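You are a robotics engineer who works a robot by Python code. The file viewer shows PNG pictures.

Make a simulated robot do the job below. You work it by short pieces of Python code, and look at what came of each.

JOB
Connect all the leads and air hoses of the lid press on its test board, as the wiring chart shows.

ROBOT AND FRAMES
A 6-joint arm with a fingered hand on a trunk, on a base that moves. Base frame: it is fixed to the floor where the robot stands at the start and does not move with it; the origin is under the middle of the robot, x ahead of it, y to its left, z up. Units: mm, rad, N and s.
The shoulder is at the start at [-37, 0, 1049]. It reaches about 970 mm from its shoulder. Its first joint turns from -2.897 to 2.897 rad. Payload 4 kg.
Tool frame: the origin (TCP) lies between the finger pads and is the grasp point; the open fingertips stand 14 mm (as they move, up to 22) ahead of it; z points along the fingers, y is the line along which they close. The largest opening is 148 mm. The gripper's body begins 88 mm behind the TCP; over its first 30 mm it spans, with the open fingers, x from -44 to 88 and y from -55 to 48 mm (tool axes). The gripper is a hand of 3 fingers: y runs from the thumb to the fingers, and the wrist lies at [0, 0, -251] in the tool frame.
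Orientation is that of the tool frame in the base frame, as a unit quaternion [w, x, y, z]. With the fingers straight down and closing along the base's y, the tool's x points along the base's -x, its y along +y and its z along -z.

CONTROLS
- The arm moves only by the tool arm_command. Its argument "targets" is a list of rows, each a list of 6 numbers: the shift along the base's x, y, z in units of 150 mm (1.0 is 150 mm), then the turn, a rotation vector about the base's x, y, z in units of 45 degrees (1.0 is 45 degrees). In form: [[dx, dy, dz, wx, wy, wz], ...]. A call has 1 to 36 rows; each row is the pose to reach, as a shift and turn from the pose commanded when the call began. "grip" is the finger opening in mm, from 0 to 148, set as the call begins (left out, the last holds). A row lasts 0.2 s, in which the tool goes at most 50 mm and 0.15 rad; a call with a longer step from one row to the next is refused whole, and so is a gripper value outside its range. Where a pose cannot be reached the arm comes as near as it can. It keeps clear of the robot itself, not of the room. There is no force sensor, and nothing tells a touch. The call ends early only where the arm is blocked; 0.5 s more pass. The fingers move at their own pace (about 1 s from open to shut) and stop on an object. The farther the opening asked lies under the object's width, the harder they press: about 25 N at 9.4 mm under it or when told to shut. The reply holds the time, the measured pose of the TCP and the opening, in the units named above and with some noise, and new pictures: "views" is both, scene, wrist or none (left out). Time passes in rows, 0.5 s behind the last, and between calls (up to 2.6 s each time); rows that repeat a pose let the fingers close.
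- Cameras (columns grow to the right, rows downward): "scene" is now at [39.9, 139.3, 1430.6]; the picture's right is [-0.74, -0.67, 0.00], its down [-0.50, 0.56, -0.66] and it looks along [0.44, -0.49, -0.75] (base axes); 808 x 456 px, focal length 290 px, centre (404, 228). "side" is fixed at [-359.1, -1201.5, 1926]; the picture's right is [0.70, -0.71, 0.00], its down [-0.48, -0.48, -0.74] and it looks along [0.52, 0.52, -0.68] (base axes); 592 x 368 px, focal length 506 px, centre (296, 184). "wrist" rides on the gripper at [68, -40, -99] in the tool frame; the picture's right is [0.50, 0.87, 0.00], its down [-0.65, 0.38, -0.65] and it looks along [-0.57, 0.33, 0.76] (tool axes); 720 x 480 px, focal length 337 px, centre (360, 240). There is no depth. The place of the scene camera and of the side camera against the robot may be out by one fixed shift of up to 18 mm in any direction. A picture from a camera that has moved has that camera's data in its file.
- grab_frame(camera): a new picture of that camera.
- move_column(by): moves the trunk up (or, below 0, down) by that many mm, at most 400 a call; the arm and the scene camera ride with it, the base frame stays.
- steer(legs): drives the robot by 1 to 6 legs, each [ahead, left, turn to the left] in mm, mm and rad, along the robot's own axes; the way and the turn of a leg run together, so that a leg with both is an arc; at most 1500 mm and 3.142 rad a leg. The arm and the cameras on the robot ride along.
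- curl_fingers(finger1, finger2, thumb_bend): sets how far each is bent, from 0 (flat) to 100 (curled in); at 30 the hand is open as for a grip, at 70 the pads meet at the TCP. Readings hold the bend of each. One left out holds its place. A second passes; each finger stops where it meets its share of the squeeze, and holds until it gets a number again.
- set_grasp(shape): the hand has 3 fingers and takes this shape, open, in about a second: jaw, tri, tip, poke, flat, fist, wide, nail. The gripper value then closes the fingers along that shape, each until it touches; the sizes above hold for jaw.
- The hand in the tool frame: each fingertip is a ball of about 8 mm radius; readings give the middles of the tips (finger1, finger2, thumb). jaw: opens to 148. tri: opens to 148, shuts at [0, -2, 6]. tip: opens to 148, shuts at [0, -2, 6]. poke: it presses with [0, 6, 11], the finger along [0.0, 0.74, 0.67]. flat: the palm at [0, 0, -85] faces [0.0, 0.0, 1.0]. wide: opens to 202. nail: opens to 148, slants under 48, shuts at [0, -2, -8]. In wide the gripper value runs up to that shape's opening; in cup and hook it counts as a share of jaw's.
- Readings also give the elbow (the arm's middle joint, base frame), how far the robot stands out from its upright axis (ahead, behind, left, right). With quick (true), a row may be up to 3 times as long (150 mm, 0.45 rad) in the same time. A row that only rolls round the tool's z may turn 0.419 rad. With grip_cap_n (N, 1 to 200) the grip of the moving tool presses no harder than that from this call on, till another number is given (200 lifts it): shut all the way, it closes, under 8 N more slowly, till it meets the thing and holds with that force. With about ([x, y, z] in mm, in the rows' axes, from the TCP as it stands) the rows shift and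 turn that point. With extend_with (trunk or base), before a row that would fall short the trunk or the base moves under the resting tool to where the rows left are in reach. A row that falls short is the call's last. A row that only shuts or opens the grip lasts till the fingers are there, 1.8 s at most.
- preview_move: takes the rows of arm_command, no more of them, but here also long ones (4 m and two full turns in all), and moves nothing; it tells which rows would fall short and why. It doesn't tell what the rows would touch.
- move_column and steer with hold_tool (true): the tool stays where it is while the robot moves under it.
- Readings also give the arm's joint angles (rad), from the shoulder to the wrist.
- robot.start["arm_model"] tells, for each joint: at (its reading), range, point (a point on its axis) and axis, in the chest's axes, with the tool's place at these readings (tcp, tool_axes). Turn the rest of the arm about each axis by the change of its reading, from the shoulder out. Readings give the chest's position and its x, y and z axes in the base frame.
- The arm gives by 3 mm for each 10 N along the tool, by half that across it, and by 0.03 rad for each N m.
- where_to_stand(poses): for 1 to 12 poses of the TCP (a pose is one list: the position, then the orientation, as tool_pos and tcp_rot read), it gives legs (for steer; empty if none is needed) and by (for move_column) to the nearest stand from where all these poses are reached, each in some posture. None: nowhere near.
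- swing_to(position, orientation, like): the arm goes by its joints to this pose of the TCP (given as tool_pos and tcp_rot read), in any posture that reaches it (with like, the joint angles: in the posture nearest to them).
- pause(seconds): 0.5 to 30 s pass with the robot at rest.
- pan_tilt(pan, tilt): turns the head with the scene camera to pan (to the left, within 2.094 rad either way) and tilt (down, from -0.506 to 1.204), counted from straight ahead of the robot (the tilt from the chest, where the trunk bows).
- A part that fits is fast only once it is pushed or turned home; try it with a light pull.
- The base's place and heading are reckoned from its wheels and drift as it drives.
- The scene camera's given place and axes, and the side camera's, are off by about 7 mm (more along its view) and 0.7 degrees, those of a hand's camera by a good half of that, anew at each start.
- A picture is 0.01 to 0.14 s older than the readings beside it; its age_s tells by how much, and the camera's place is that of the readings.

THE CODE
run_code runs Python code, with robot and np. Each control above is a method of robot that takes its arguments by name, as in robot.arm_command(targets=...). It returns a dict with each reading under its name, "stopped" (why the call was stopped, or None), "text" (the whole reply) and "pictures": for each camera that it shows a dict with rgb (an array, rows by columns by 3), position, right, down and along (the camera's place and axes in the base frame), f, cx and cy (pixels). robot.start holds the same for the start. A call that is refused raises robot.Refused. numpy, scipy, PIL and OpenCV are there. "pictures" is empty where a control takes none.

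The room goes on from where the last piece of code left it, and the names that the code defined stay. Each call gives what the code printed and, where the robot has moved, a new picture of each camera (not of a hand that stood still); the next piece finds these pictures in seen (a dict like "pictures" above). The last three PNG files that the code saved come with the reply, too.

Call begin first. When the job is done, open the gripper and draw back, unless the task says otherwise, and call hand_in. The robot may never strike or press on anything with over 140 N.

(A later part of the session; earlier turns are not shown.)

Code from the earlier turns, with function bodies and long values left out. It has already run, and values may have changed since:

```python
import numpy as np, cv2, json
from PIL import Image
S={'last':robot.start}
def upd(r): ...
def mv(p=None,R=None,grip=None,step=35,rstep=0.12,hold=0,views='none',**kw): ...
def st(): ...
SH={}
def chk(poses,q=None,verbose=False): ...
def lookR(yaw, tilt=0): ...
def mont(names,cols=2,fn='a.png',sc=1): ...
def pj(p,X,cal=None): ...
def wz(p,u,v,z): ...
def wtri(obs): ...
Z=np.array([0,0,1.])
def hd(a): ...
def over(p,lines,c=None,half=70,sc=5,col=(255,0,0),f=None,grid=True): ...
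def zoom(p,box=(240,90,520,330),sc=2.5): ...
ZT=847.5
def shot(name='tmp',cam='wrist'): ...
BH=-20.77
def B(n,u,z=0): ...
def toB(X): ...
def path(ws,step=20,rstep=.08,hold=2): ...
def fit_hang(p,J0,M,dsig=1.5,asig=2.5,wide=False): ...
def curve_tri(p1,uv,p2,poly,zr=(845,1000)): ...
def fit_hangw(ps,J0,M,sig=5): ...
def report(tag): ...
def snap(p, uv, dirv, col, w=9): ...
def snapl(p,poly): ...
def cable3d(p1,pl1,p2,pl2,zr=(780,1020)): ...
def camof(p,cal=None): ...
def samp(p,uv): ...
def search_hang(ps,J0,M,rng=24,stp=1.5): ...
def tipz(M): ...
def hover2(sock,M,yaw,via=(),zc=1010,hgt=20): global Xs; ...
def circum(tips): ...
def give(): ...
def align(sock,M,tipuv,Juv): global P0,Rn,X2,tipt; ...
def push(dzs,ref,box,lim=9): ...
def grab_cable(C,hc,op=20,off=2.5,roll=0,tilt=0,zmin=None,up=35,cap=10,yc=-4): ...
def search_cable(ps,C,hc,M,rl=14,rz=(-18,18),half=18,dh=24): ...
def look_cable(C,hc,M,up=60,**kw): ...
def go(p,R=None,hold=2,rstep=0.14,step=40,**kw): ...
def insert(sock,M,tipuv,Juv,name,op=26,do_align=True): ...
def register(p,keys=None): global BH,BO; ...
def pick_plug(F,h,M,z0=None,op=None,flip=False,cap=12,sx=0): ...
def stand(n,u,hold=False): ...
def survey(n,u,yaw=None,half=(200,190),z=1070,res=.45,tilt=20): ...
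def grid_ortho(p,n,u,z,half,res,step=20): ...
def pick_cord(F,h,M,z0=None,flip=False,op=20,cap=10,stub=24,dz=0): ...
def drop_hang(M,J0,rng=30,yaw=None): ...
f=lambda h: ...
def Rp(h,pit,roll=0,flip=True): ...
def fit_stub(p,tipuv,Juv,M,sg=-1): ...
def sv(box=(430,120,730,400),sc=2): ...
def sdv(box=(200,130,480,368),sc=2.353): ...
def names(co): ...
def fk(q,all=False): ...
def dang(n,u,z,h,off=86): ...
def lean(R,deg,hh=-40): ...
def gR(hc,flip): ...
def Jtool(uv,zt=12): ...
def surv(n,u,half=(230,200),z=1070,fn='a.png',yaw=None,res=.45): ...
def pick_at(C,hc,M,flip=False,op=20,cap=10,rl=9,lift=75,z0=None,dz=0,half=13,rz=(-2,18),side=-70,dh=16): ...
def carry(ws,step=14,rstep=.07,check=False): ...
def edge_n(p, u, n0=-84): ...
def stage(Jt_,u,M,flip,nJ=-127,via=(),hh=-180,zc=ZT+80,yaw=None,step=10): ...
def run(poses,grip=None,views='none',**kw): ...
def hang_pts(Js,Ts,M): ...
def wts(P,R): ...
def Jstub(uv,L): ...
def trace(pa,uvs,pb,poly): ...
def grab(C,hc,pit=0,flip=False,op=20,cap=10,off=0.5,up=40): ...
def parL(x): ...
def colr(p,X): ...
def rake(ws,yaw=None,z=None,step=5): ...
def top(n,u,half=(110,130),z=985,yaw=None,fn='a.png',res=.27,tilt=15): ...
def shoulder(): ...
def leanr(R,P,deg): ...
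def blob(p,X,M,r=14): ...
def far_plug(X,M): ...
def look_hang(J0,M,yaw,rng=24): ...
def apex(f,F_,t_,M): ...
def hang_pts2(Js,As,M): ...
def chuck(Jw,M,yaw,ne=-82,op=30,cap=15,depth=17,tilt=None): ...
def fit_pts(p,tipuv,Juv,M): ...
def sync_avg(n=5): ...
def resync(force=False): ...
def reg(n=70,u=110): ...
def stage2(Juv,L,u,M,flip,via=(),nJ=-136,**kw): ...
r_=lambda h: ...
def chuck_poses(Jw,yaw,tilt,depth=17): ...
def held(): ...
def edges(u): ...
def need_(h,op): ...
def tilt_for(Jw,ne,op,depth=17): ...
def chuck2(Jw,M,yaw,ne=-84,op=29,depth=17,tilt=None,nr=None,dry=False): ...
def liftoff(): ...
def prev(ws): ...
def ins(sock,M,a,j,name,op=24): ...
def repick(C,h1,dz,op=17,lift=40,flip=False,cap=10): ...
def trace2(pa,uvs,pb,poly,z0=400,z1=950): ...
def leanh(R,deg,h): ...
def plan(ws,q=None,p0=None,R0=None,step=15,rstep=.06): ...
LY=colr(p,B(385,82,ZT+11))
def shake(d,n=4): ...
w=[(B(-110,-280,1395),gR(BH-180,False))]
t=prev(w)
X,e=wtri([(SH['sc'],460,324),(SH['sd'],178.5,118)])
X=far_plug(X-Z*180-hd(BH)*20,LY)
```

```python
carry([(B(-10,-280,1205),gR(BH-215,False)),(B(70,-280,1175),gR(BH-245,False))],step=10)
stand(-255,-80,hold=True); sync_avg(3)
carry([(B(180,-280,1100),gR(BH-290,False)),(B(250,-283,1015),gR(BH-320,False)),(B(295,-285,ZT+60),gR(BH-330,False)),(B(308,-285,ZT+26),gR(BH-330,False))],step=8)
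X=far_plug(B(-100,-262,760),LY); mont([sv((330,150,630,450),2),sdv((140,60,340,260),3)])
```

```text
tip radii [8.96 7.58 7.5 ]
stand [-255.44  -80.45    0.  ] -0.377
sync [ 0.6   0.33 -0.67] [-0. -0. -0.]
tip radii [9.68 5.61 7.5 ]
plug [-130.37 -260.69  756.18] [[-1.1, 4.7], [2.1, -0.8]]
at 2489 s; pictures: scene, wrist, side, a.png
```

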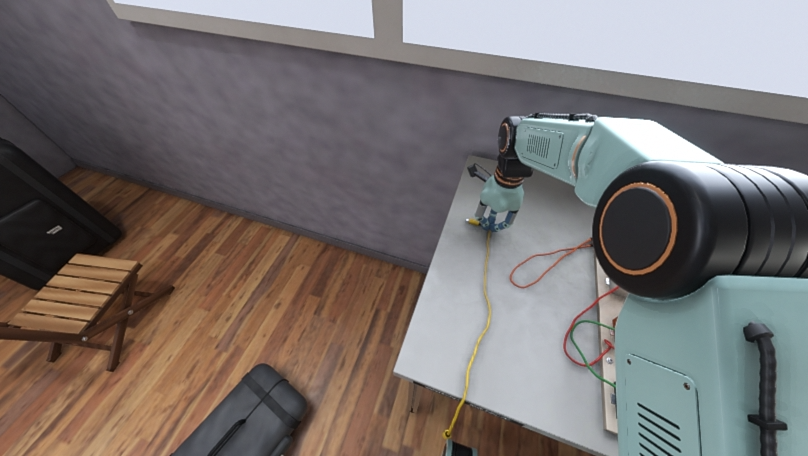

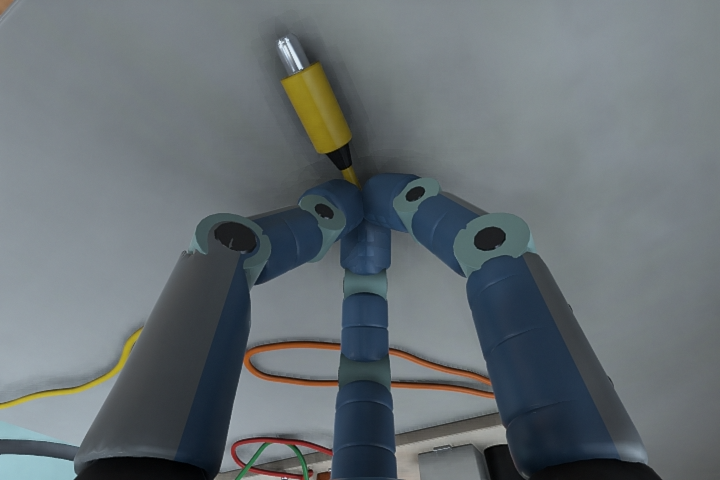

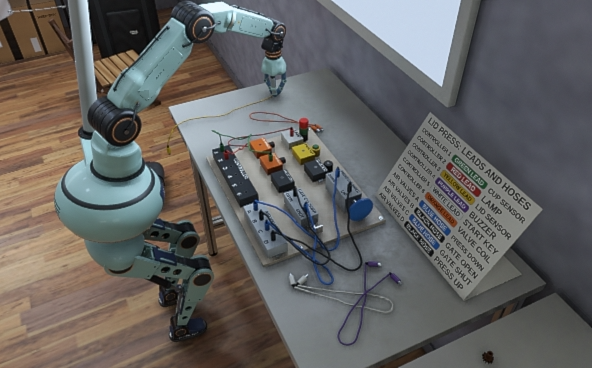

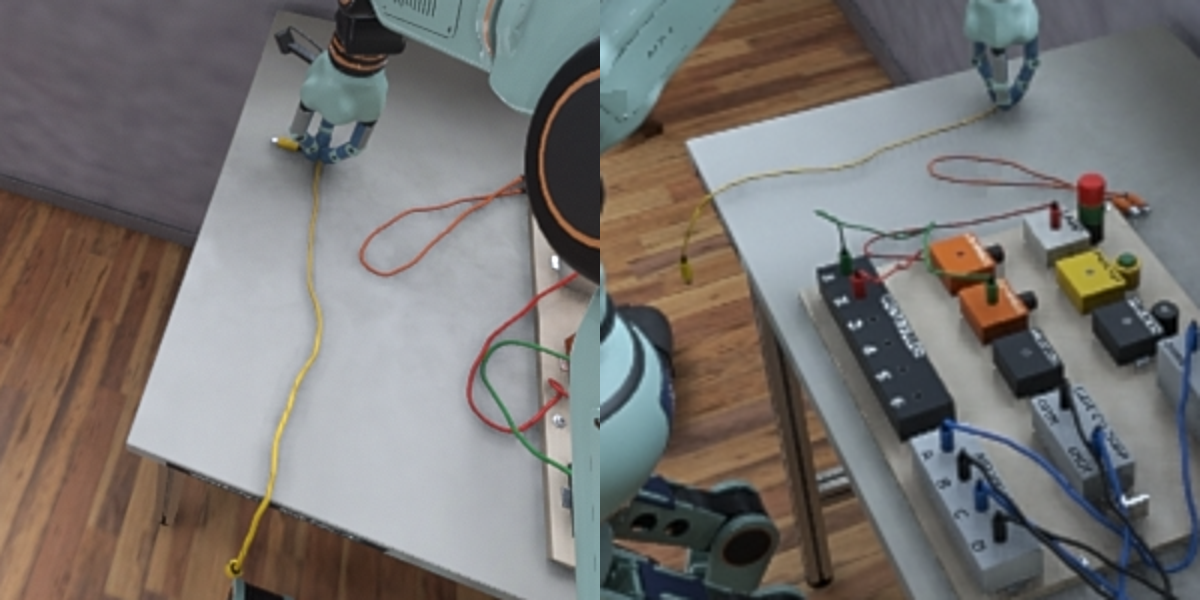

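```python
mv(B(330,-285,ZT+22),step=4,hold=3); mv(grip=16,hold=3); mv(grip=36,hold=4); mv(S['p']+Z*70,step=10,hold=2)
X=far_plug(B(-120,-262,780),LY)
go(B(60,-270,1000),lookR(BH,0)); stand(-420,-10); sync_avg(3)
Jw,ims=look_hang(X+Z*22,LY,BH-60,rng=30); mont(ims); mont(['oh1','oh2'],2,'c.png')
```

```text
plug [-118.06 -287.17  819.79] [[3.7, -12.7], [-5.4, 1.7]]
stand [-417.89   -7.94    0.  ] -0.373
sync [-0.17  0.   -0.1 ] [-0.  0.  0.]
J [390.01 198.47 865.16] B [-102.84 -307.83  865.16] lean [-0.09  1.46] score [np.float32(10.8), np.float32(8.3)]
at 2514 s; pictures: scene, wrist, side, a.png, c.png
```

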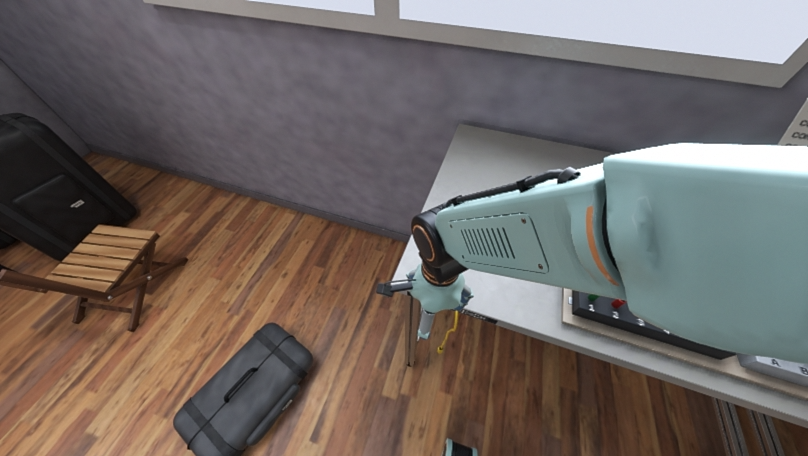

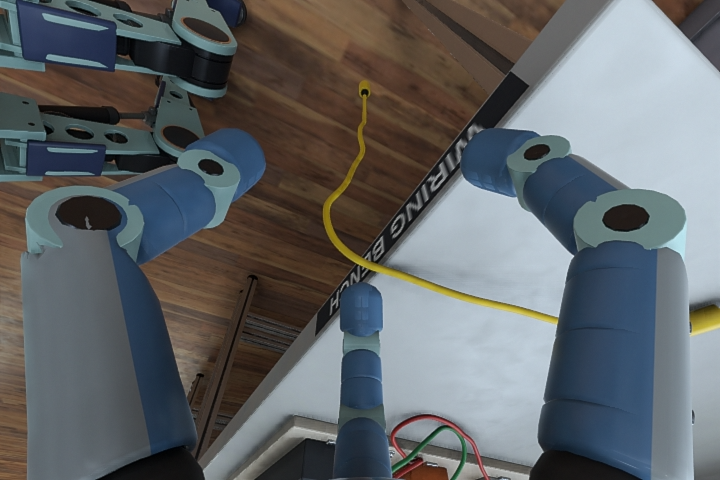

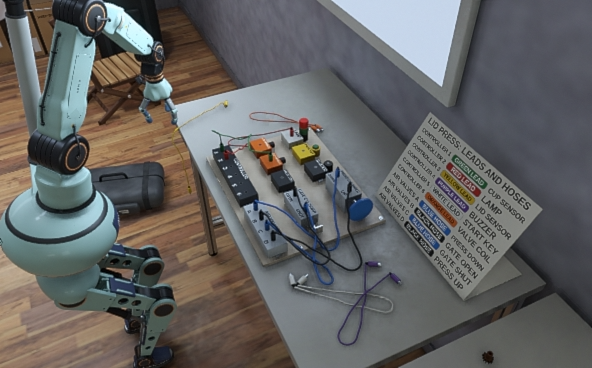

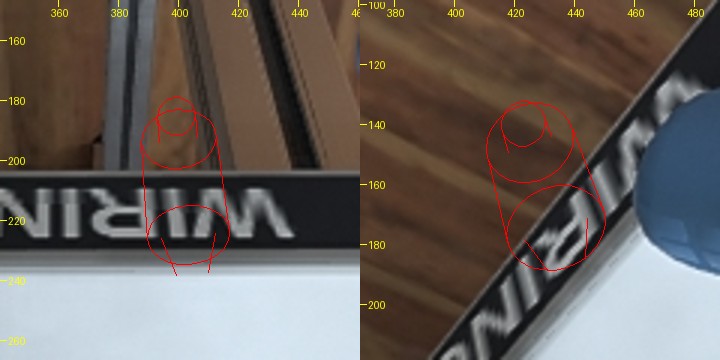

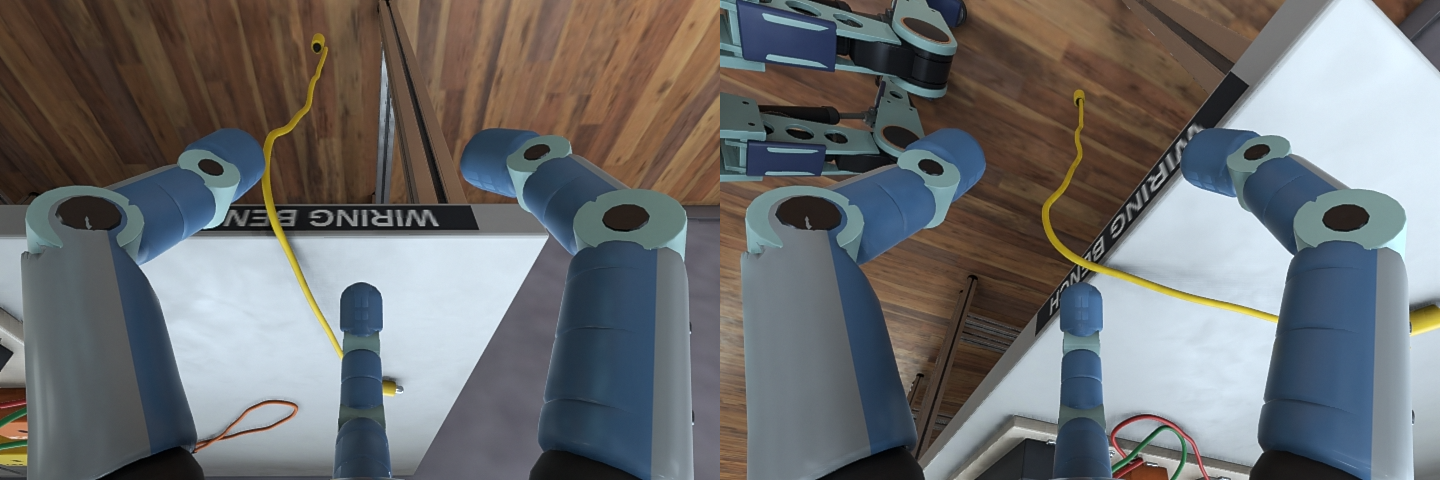

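```python
p0=SH['oh2']; p1=shot('now')
print('oh1 plug',toB(wz(SH['oh1'],396,387,ZT+7)),'cord',toB(wz(SH['oh1'],335,345,ZT+2.5)),toB(wz(SH['oh1'],300,280,ZT+4)))
print('oh2 plug',toB(wz(p0,700,320,ZT+7)),'cord',toB(wz(p0,500,305,ZT+2.5)),toB(wz(p0,550,318,ZT+2.5)))
mont([zoom(p0,(620,270,720,370),4),zoom(p1,(620,270,720,370),4),zoom(p0,(315,60,415,160),4),zoom(p1,(315,60,415,160),4)],4)
```

```text
oh1 plug [ 116.15 -321.03  854.5 ] cord [  37.99 -265.34  850.  ] [ -51.38 -248.12  851.5 ]
oh2 plug [ 111.54 -308.17  854.5 ] cord [  -5.54 -252.41  850.  ] [  33.   -258.78  850.  ]
at 2515 s; pictures: a.png
```

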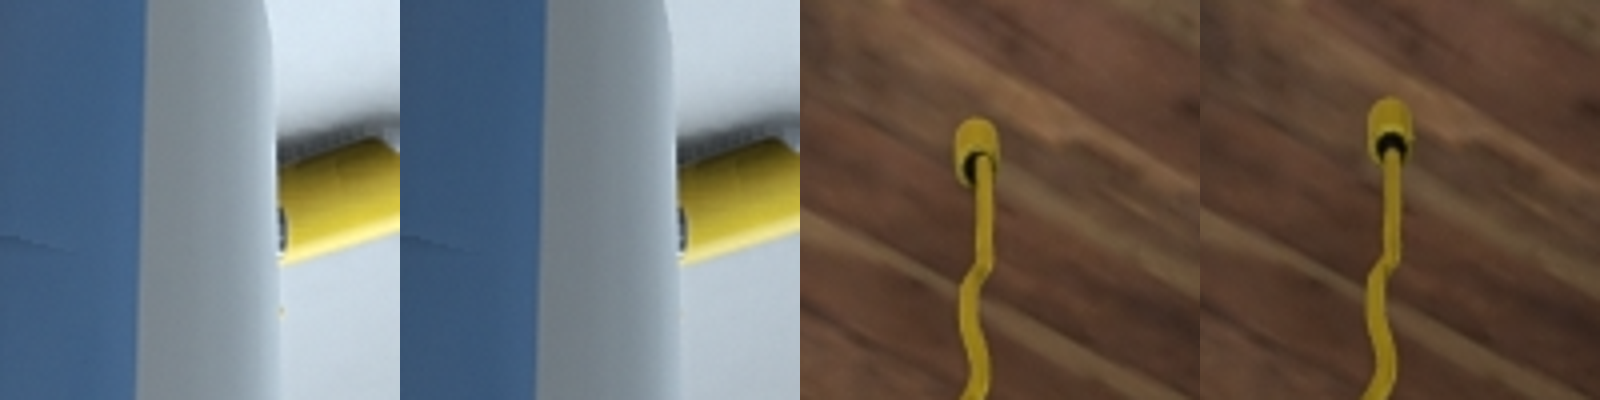

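```python
mv(S['p']+Z*40,step=30); p=top(70,-275,half=(110,110),res=.27,z=965); Image.fromarray(p['rgb']).save('b.png')
```

```text
at 2518 s; pictures: scene, wrist, side, a.png, b.png
```

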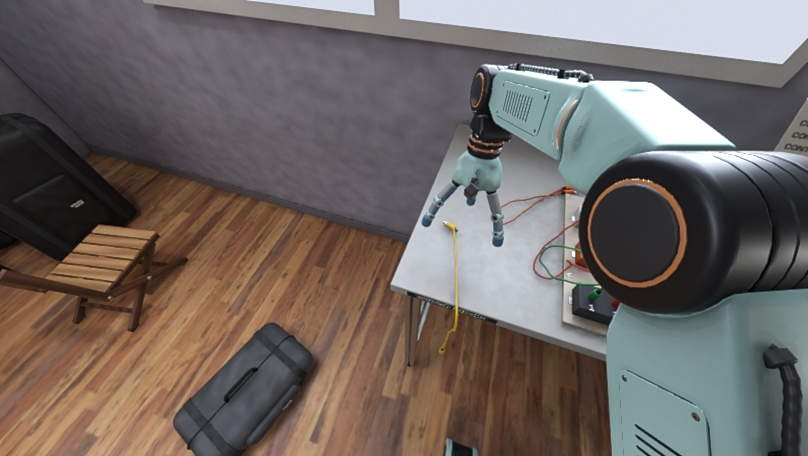

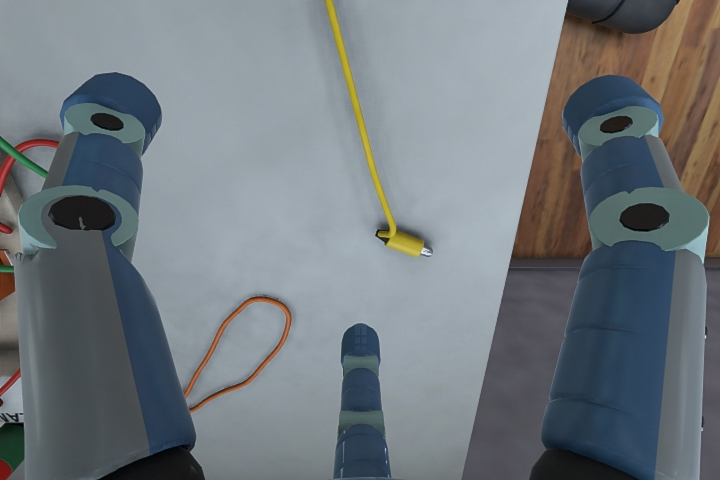

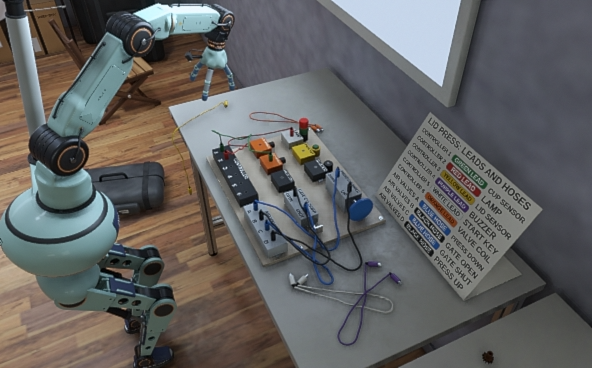

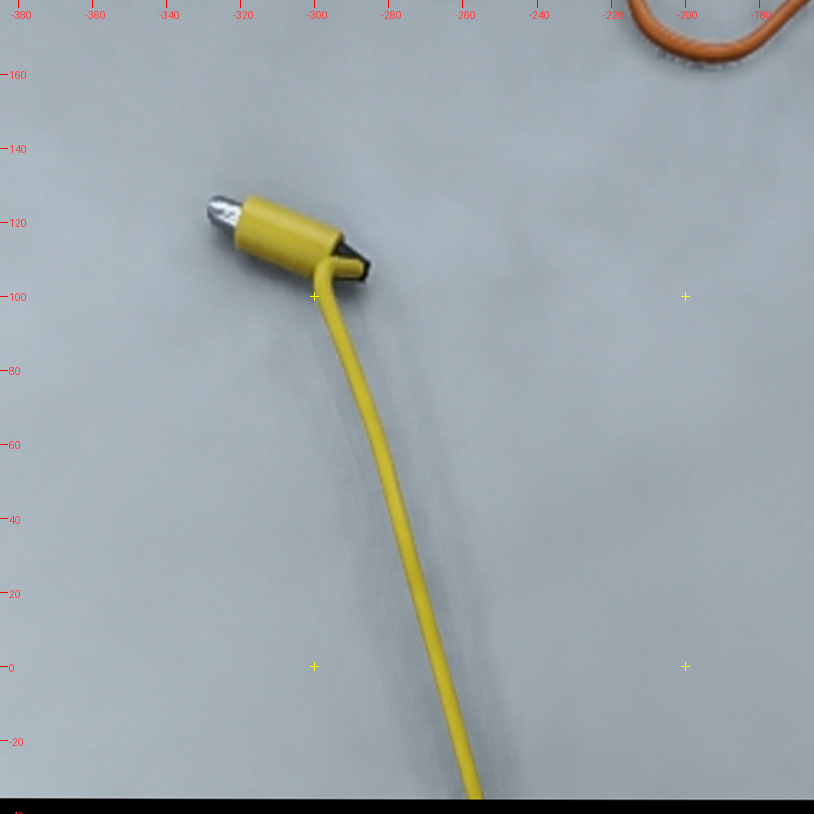

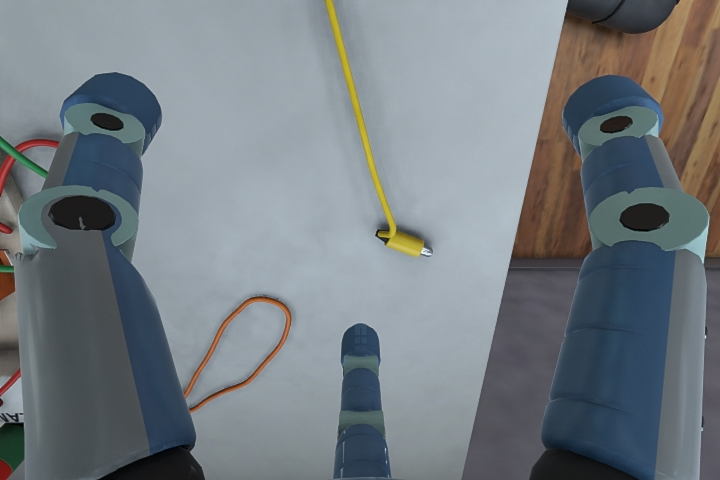

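```python
pa=SH['pr0']; pb=SH['oh2']
C=trace2(pa,[(386,210),(379,188),(371,160),(362,128)],SH['oh1'],[(300,280),(318,315),(335,345),(345,360),(360,380)],z0=845,z1=900)
C=wz(pa,381,194,ZT+16); print(toB(C))
h1=pick_at(C,BH+18,LY,flip=False,op=20,dz=-1,rz=(-14,14),rl=8,lift=30,half=10)
```

```text
(386, 210) [  86.11 -292.01  860.  ] 6.9
(379, 188) [  68.31 -286.4   866.5 ] 0.7
(371, 160) [  49.82 -280.91  867.5 ] 0.0
(362, 128) [  30.59 -275.26  867.5 ] 0.1
[  73.38 -288.01  863.5 ]
cable [  72.46 -290.86  870.5 ] head-BH 18 slope 0 score 50
[[7.1, 5.7, 7.3], [-3.5, 4.1, 5.3], [-0.1, -10.2, 6.6]]
tip radii [ 9.1  4.7 10.2]
at 2531 s; pictures: scene, wrist, side, b.png
```

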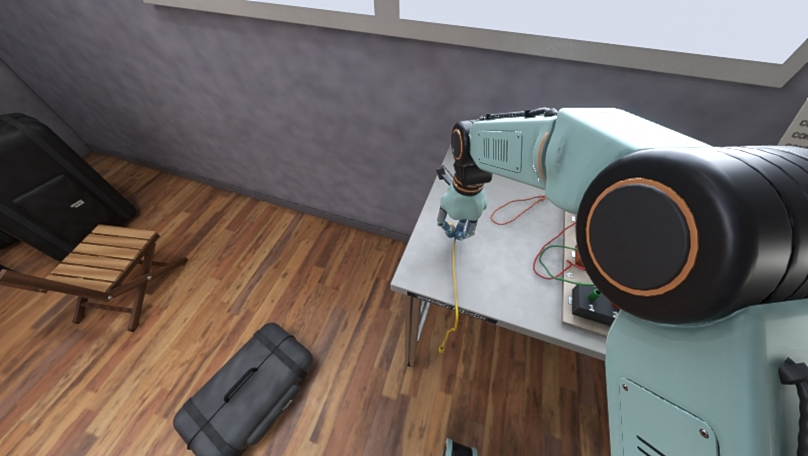

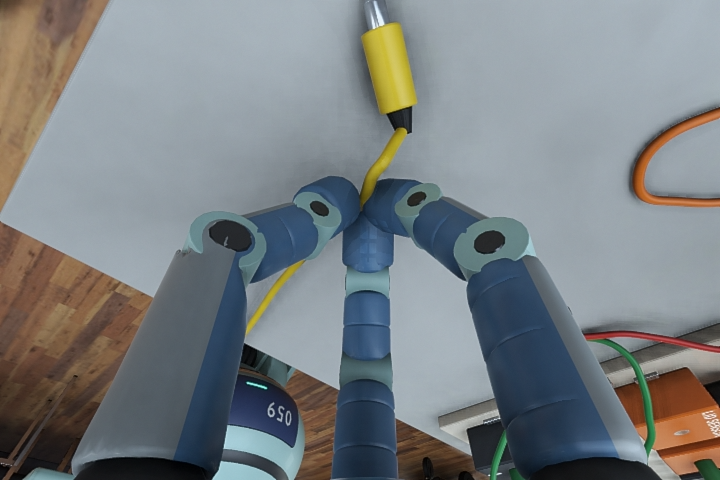

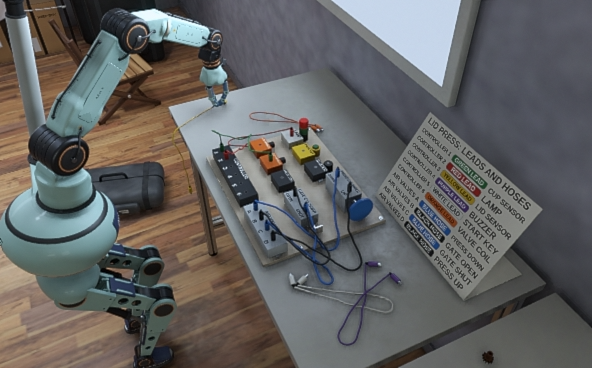

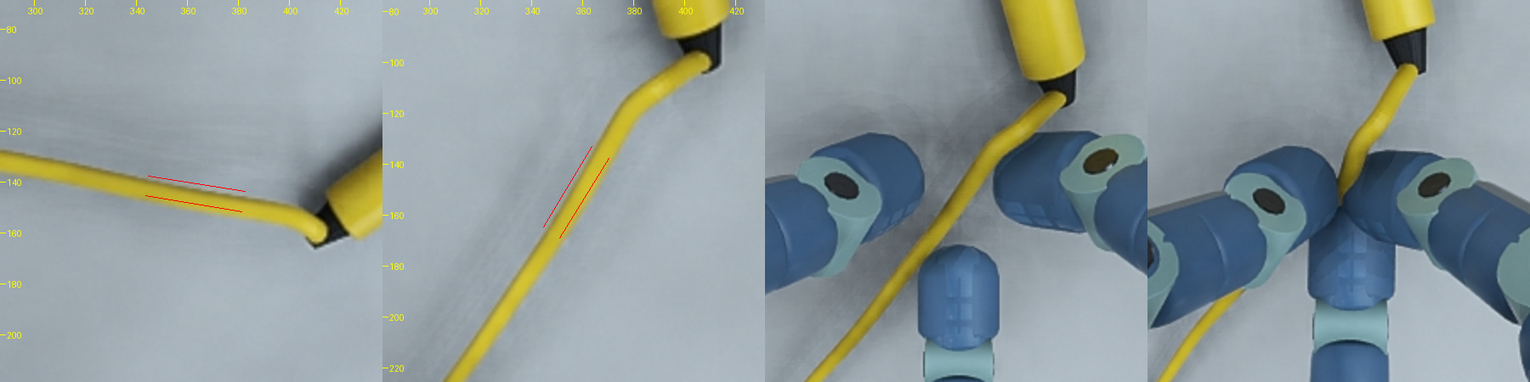

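```python
R=S['R']; mv(np.r_[S['p'][:2],ZT+75],step=6)
carry([(B(150,-295,ZT+75),R)],step=8); stand(-250,-80,hold=True); sync_avg(3)
carry([(B(310,-297,ZT+70),R)],step=8); upd(robot.pause(seconds=2))
a=shot('sc','scene'); b=shot('sd','side'); Xq=B(-115,-250,780)
mont([over(a,[],c=tuple(pj(a,Xq)-[0,25]),half=50,sc=6),over(b,[],c=tuple(pj(b,Xq)-[0,10]),half=50,sc=6)])
```

```text
tip radii [ 9.1  4.7 10.2]
stand [-247.83  -82.13    0.  ] -0.375
sync [-0.2 -0.3  0.1] [-0.  0.  0.]
tip radii [ 9.1  4.7 10.2]
at 2551 s; pictures: scene, wrist, side, a.png
```

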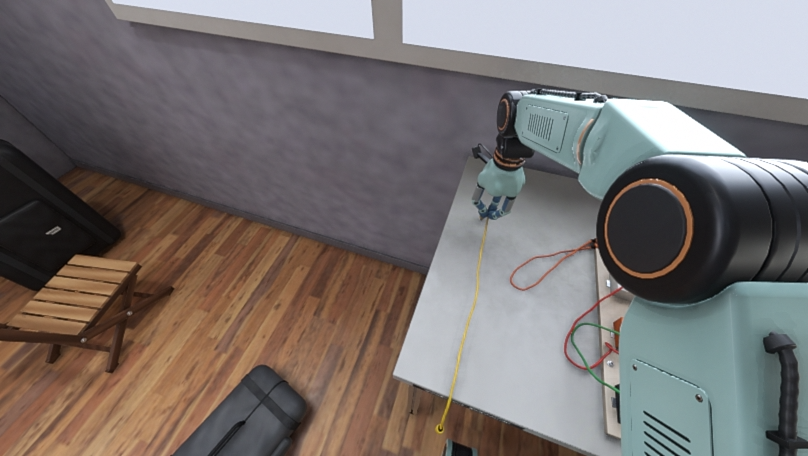

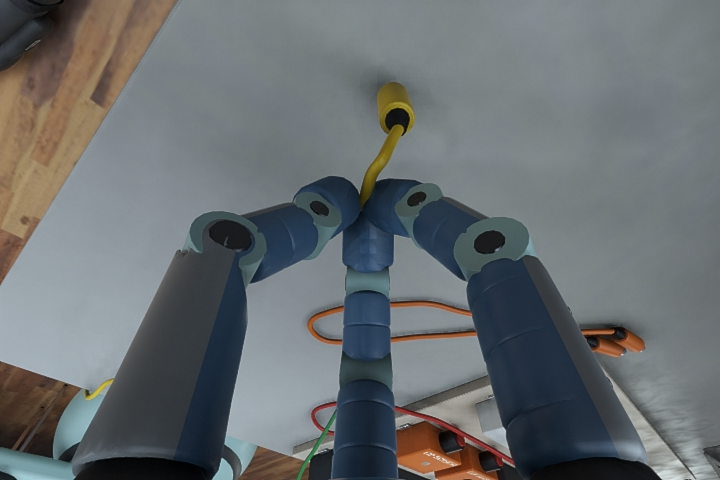

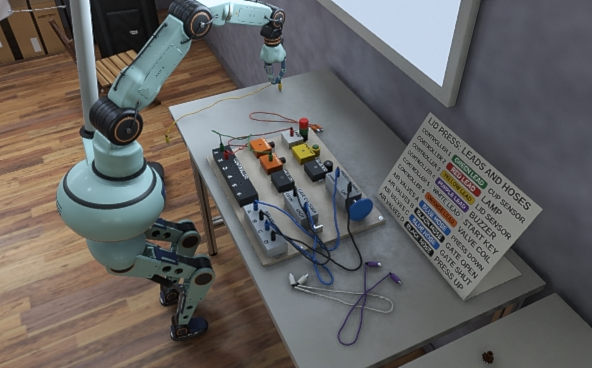

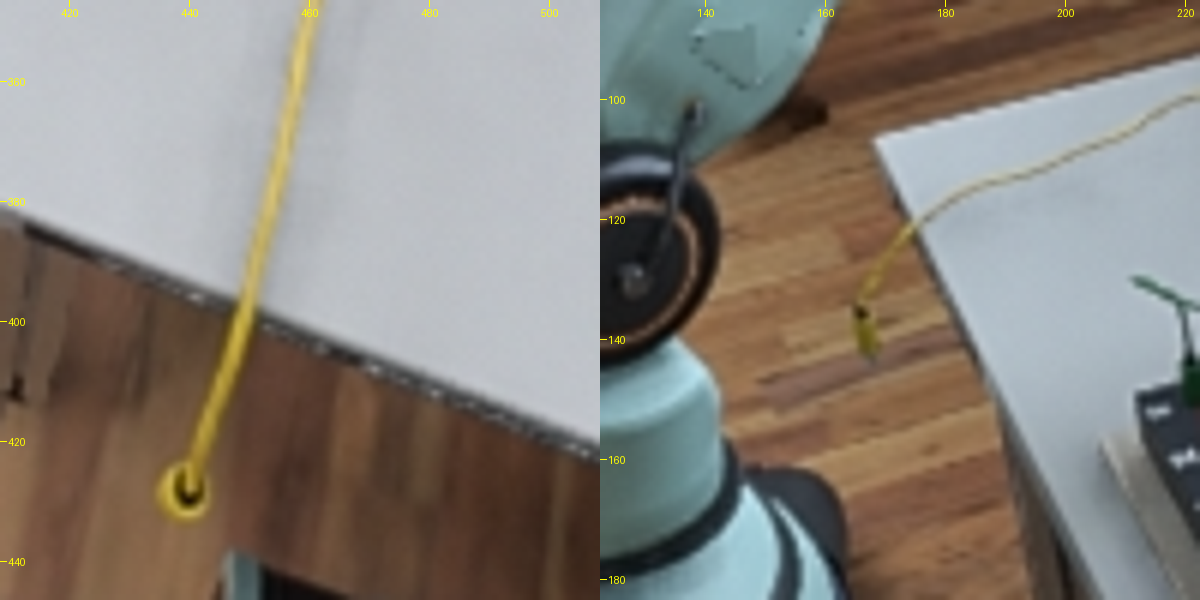

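```python
J,e=wtri([(a,440.3,428.5),(b,166,135)]); E=wz(a,449.5,397,ZT+2); print(toB(J),e,toB(E),np.linalg.norm(J-E))
d=np.linalg.norm(J-E)-40; n1=310+d+4; print(n1)
mv(B(n1,-297,ZT+70),step=4,hold=2); mv(B(n1+3,-297,ZT+45),step=4); mv(B(n1+3,-297,ZT+24),step=4,hold=4)
a=shot('sc','scene'); b=shot('sd','side'); mont([over(a,[],c=(445,405),half=50,sc=6),over(b,[],c=(175,130),half=50,sc=6)])
```

```text
[-134.46 -284.35  805.91] [[0.6, -2.3], [-1.0, 0.3]] [ -92.39 -284.54  849.5 ] 60.580278503704
334.580278503704
at 2557 s; pictures: scene, wrist, side, a.png
```

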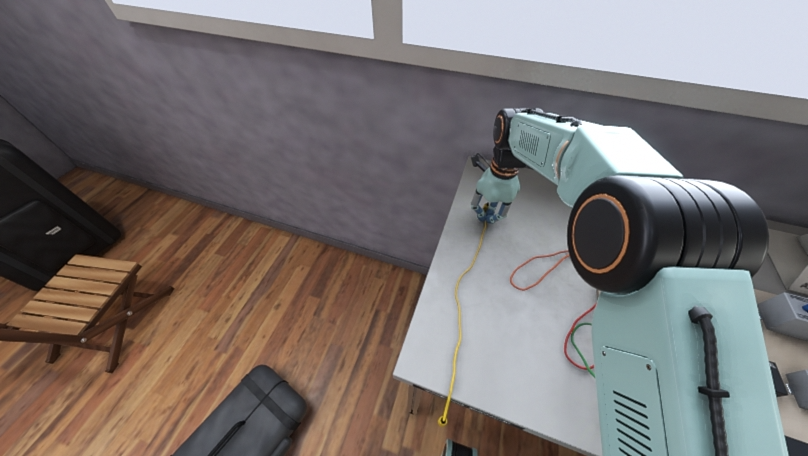

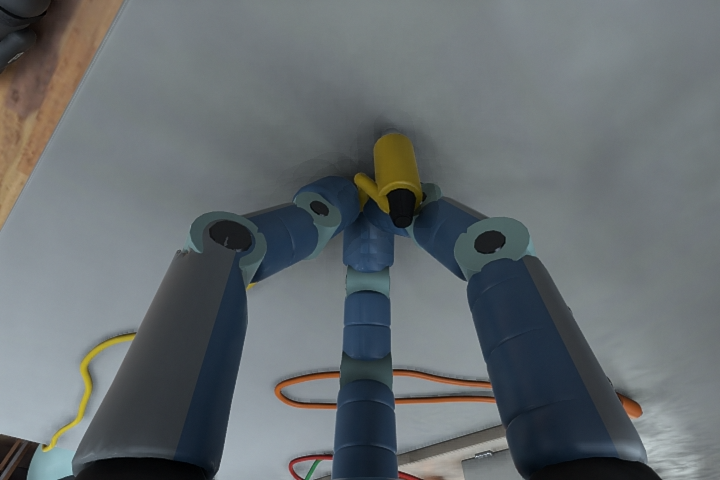

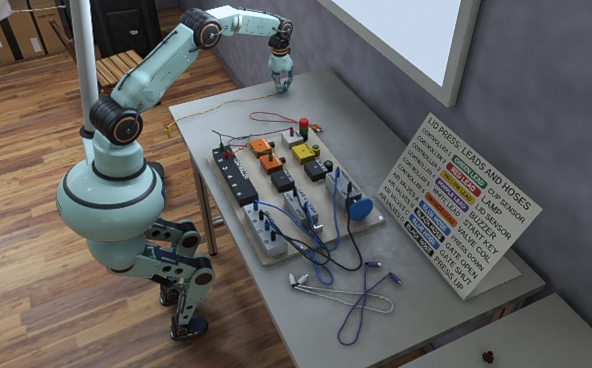

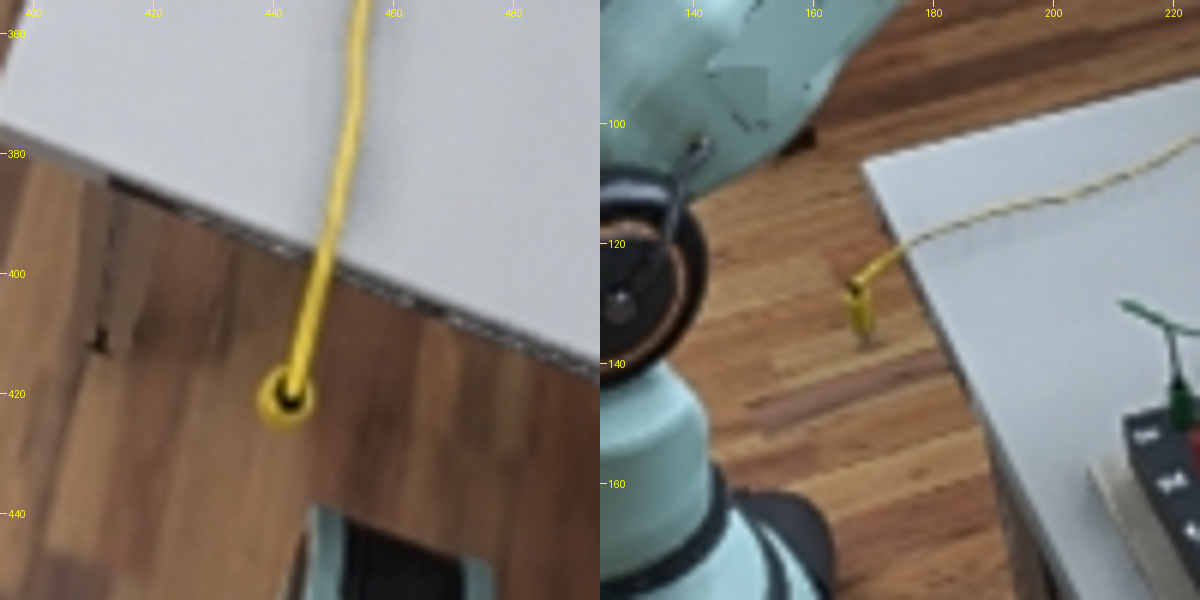

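```python
n0=toB(S['p'])[0]; mv(B(n0,-297,ZT+58),step=5,hold=3); mv(B(n0-12,-289,ZT+42),step=3); mv(B(n0-14,-287,ZT+24),step=3,hold=3); im1=zoom(shot(),(248,30,473,255),2)
mv(grip=14,hold=3); mv(grip=30,hold=4); mv(S['p']+Z*50,step=8,hold=3); im2=zoom(shot(),(248,30,473,255),2); mont([im1,im2],2,'b.png')
a=shot('sc','scene'); b=shot('sd','side'); mont([over(a,[],c=(445,405),half=50,sc=6),over(b,[],c=(175,130),half=50,sc=6)])
```

```text
at 2570 s; pictures: scene, wrist, side, b.png, a.png
```

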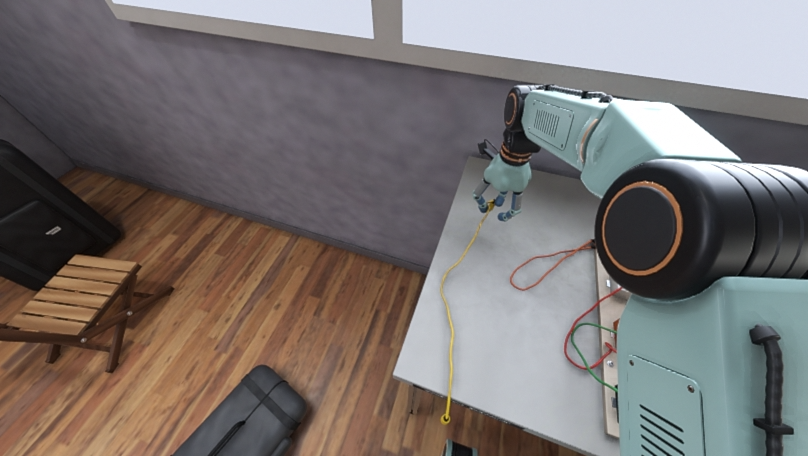

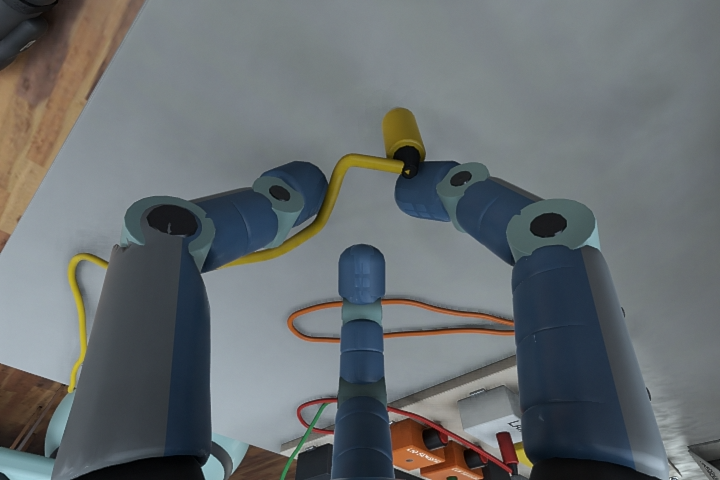

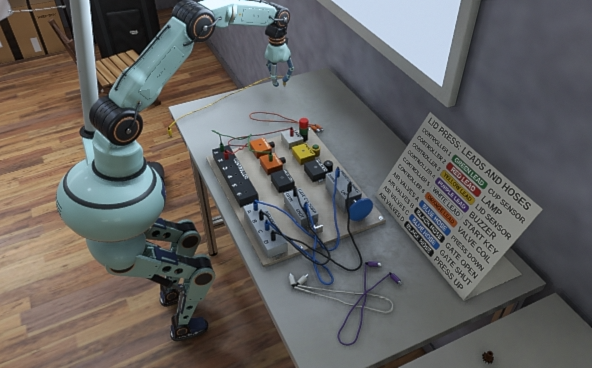

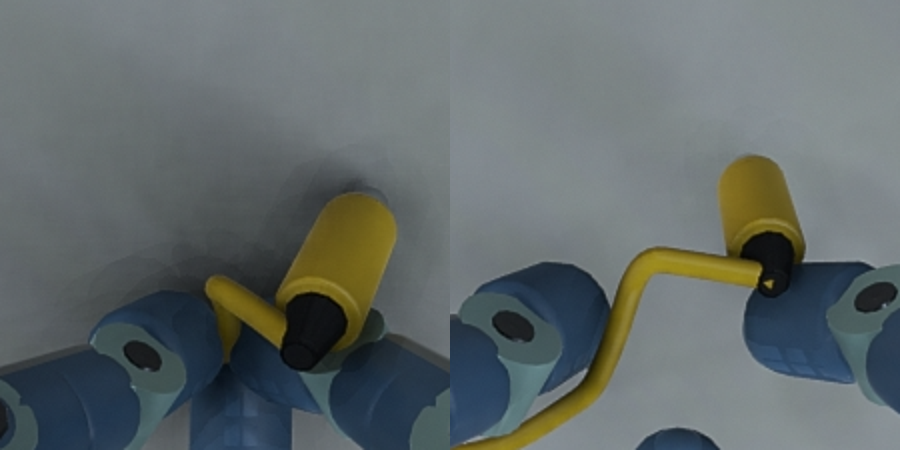

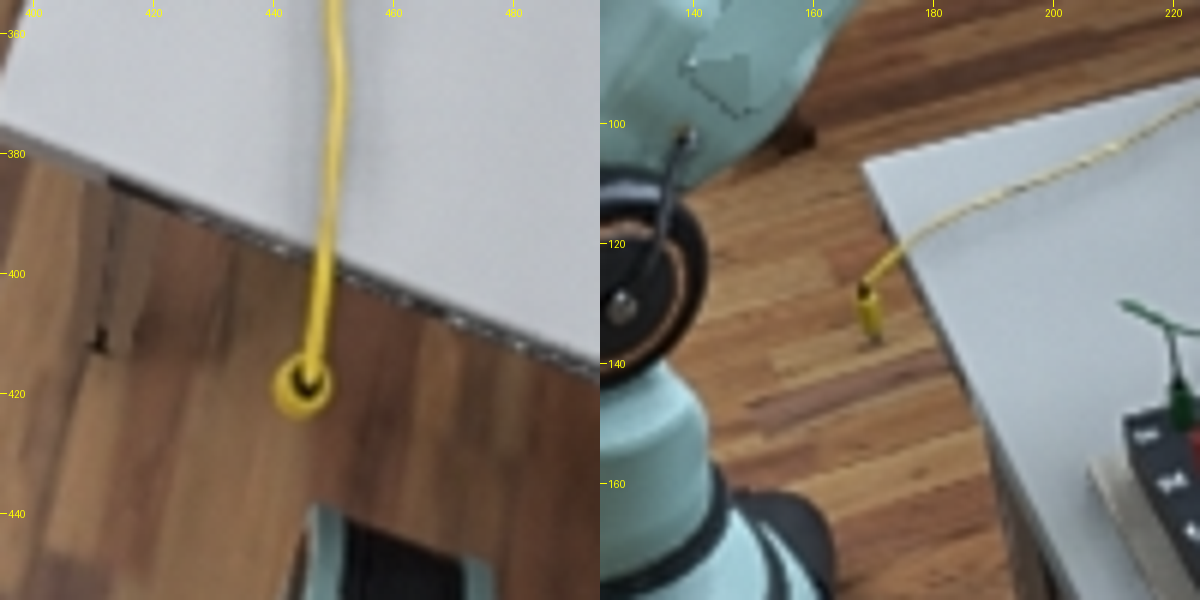

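```python
mv(S['p']-Z*40,step=4,hold=1); mv(grip=60,hold=4); mv(grip=100,hold=5); im1=shot()['rgb']; mv(S['p']+Z*60,step=8,hold=3)
a=shot('sc','scene'); b=shot('sd','side'); mont([over(a,[],c=(445,405),half=50,sc=6),over(b,[],c=(175,130),half=50,sc=6)]); Image.fromarray(im1).save('b.png')
```

```text
at 2578 s; pictures: scene, wrist, side, a.png, b.png
```

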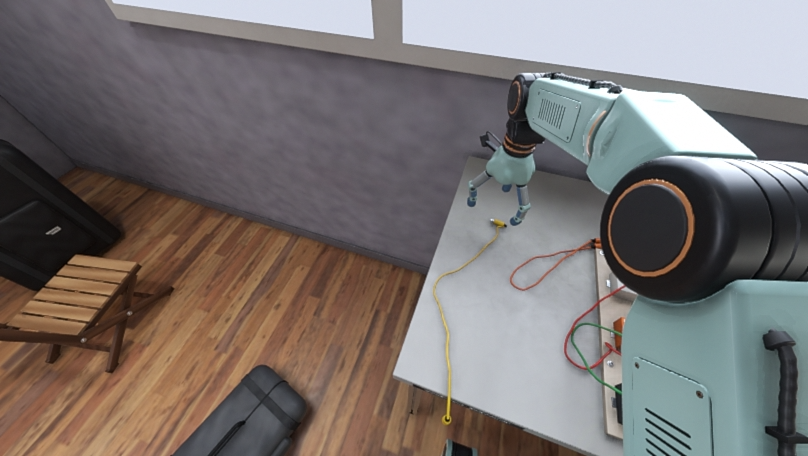

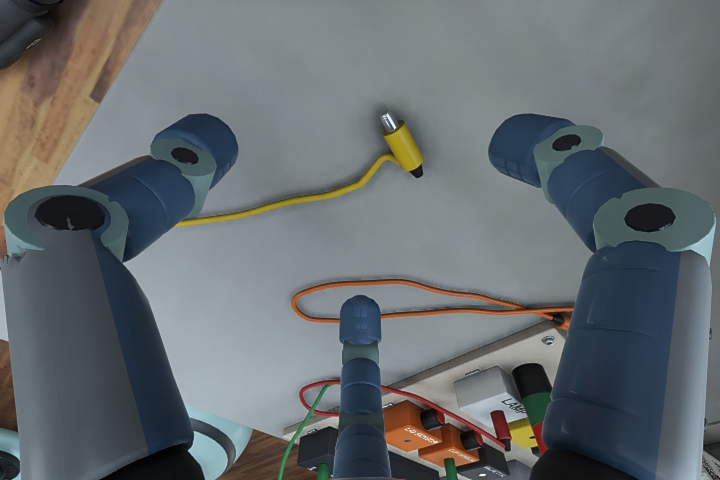

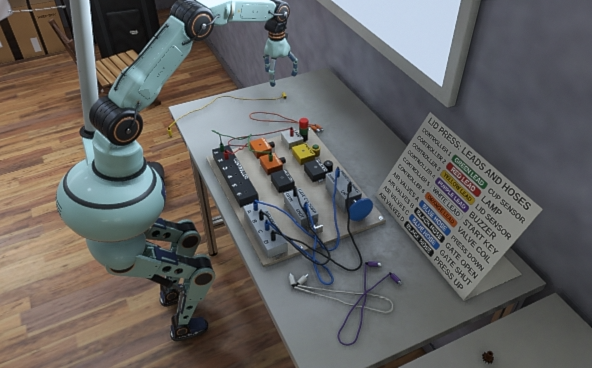

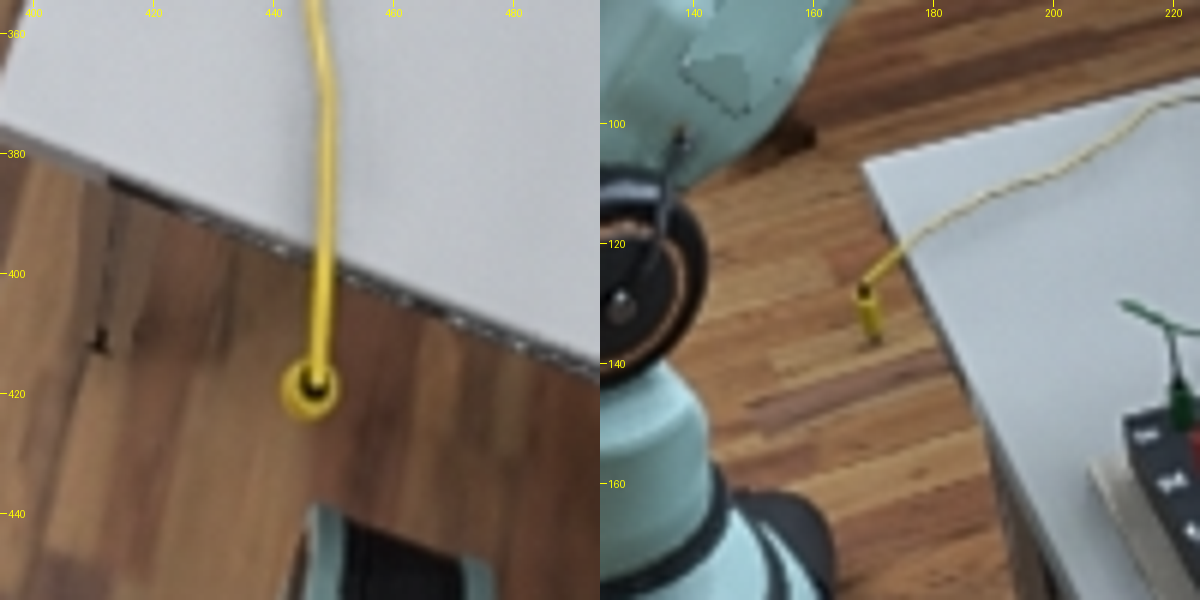

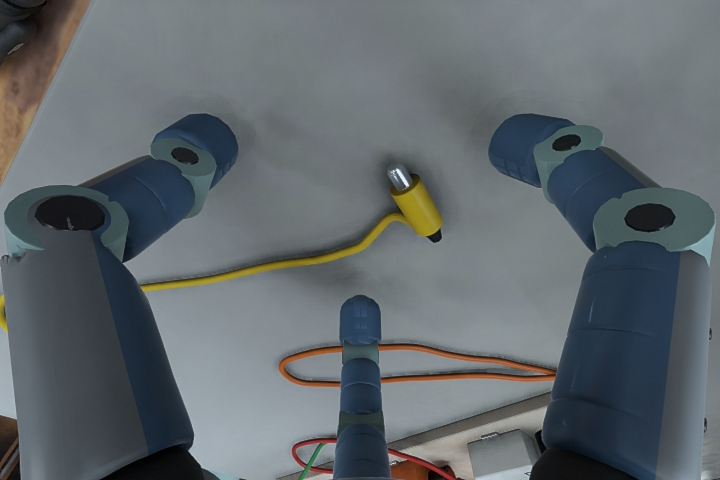

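```python
J,e=wtri([(a,447,417.5),(b,168.3,127)]); print(toB(J),e)
go(B(80,-260,1010),lookR(BH,0)); stand(-410,-15); sync_avg(3)
Jw,ims=look_hang(J+hd(BH)*6,LY,BH-60,rng=24); mont(ims); mont(['oh1','oh2'],2,'c.png'); edges(toB(Jw)[1]+40)
```

```text
[-119.58 -280.25  840.58] [[0.5, -1.7], [-0.7, 0.2]]
stand [-410.86  -12.19    0.  ] -0.374
sync [ 0.13 -0.03 -0.3 ] [ 0.15  0.05 -0.  ]
J [369.39 174.9  837.01] B [-113.48 -278.38  837.01] lean [0.31 0.25] score [np.float32(23.7), np.float32(23.4)]
oh1 cam [-217.68 -278.39  981.08] edge -88.5 16.377213
oh2 cam [-163.62 -349.36  983.5 ] edge -97.5 46.498505
at 2591 s; pictures: scene, wrist, side, a.png, c.png
```

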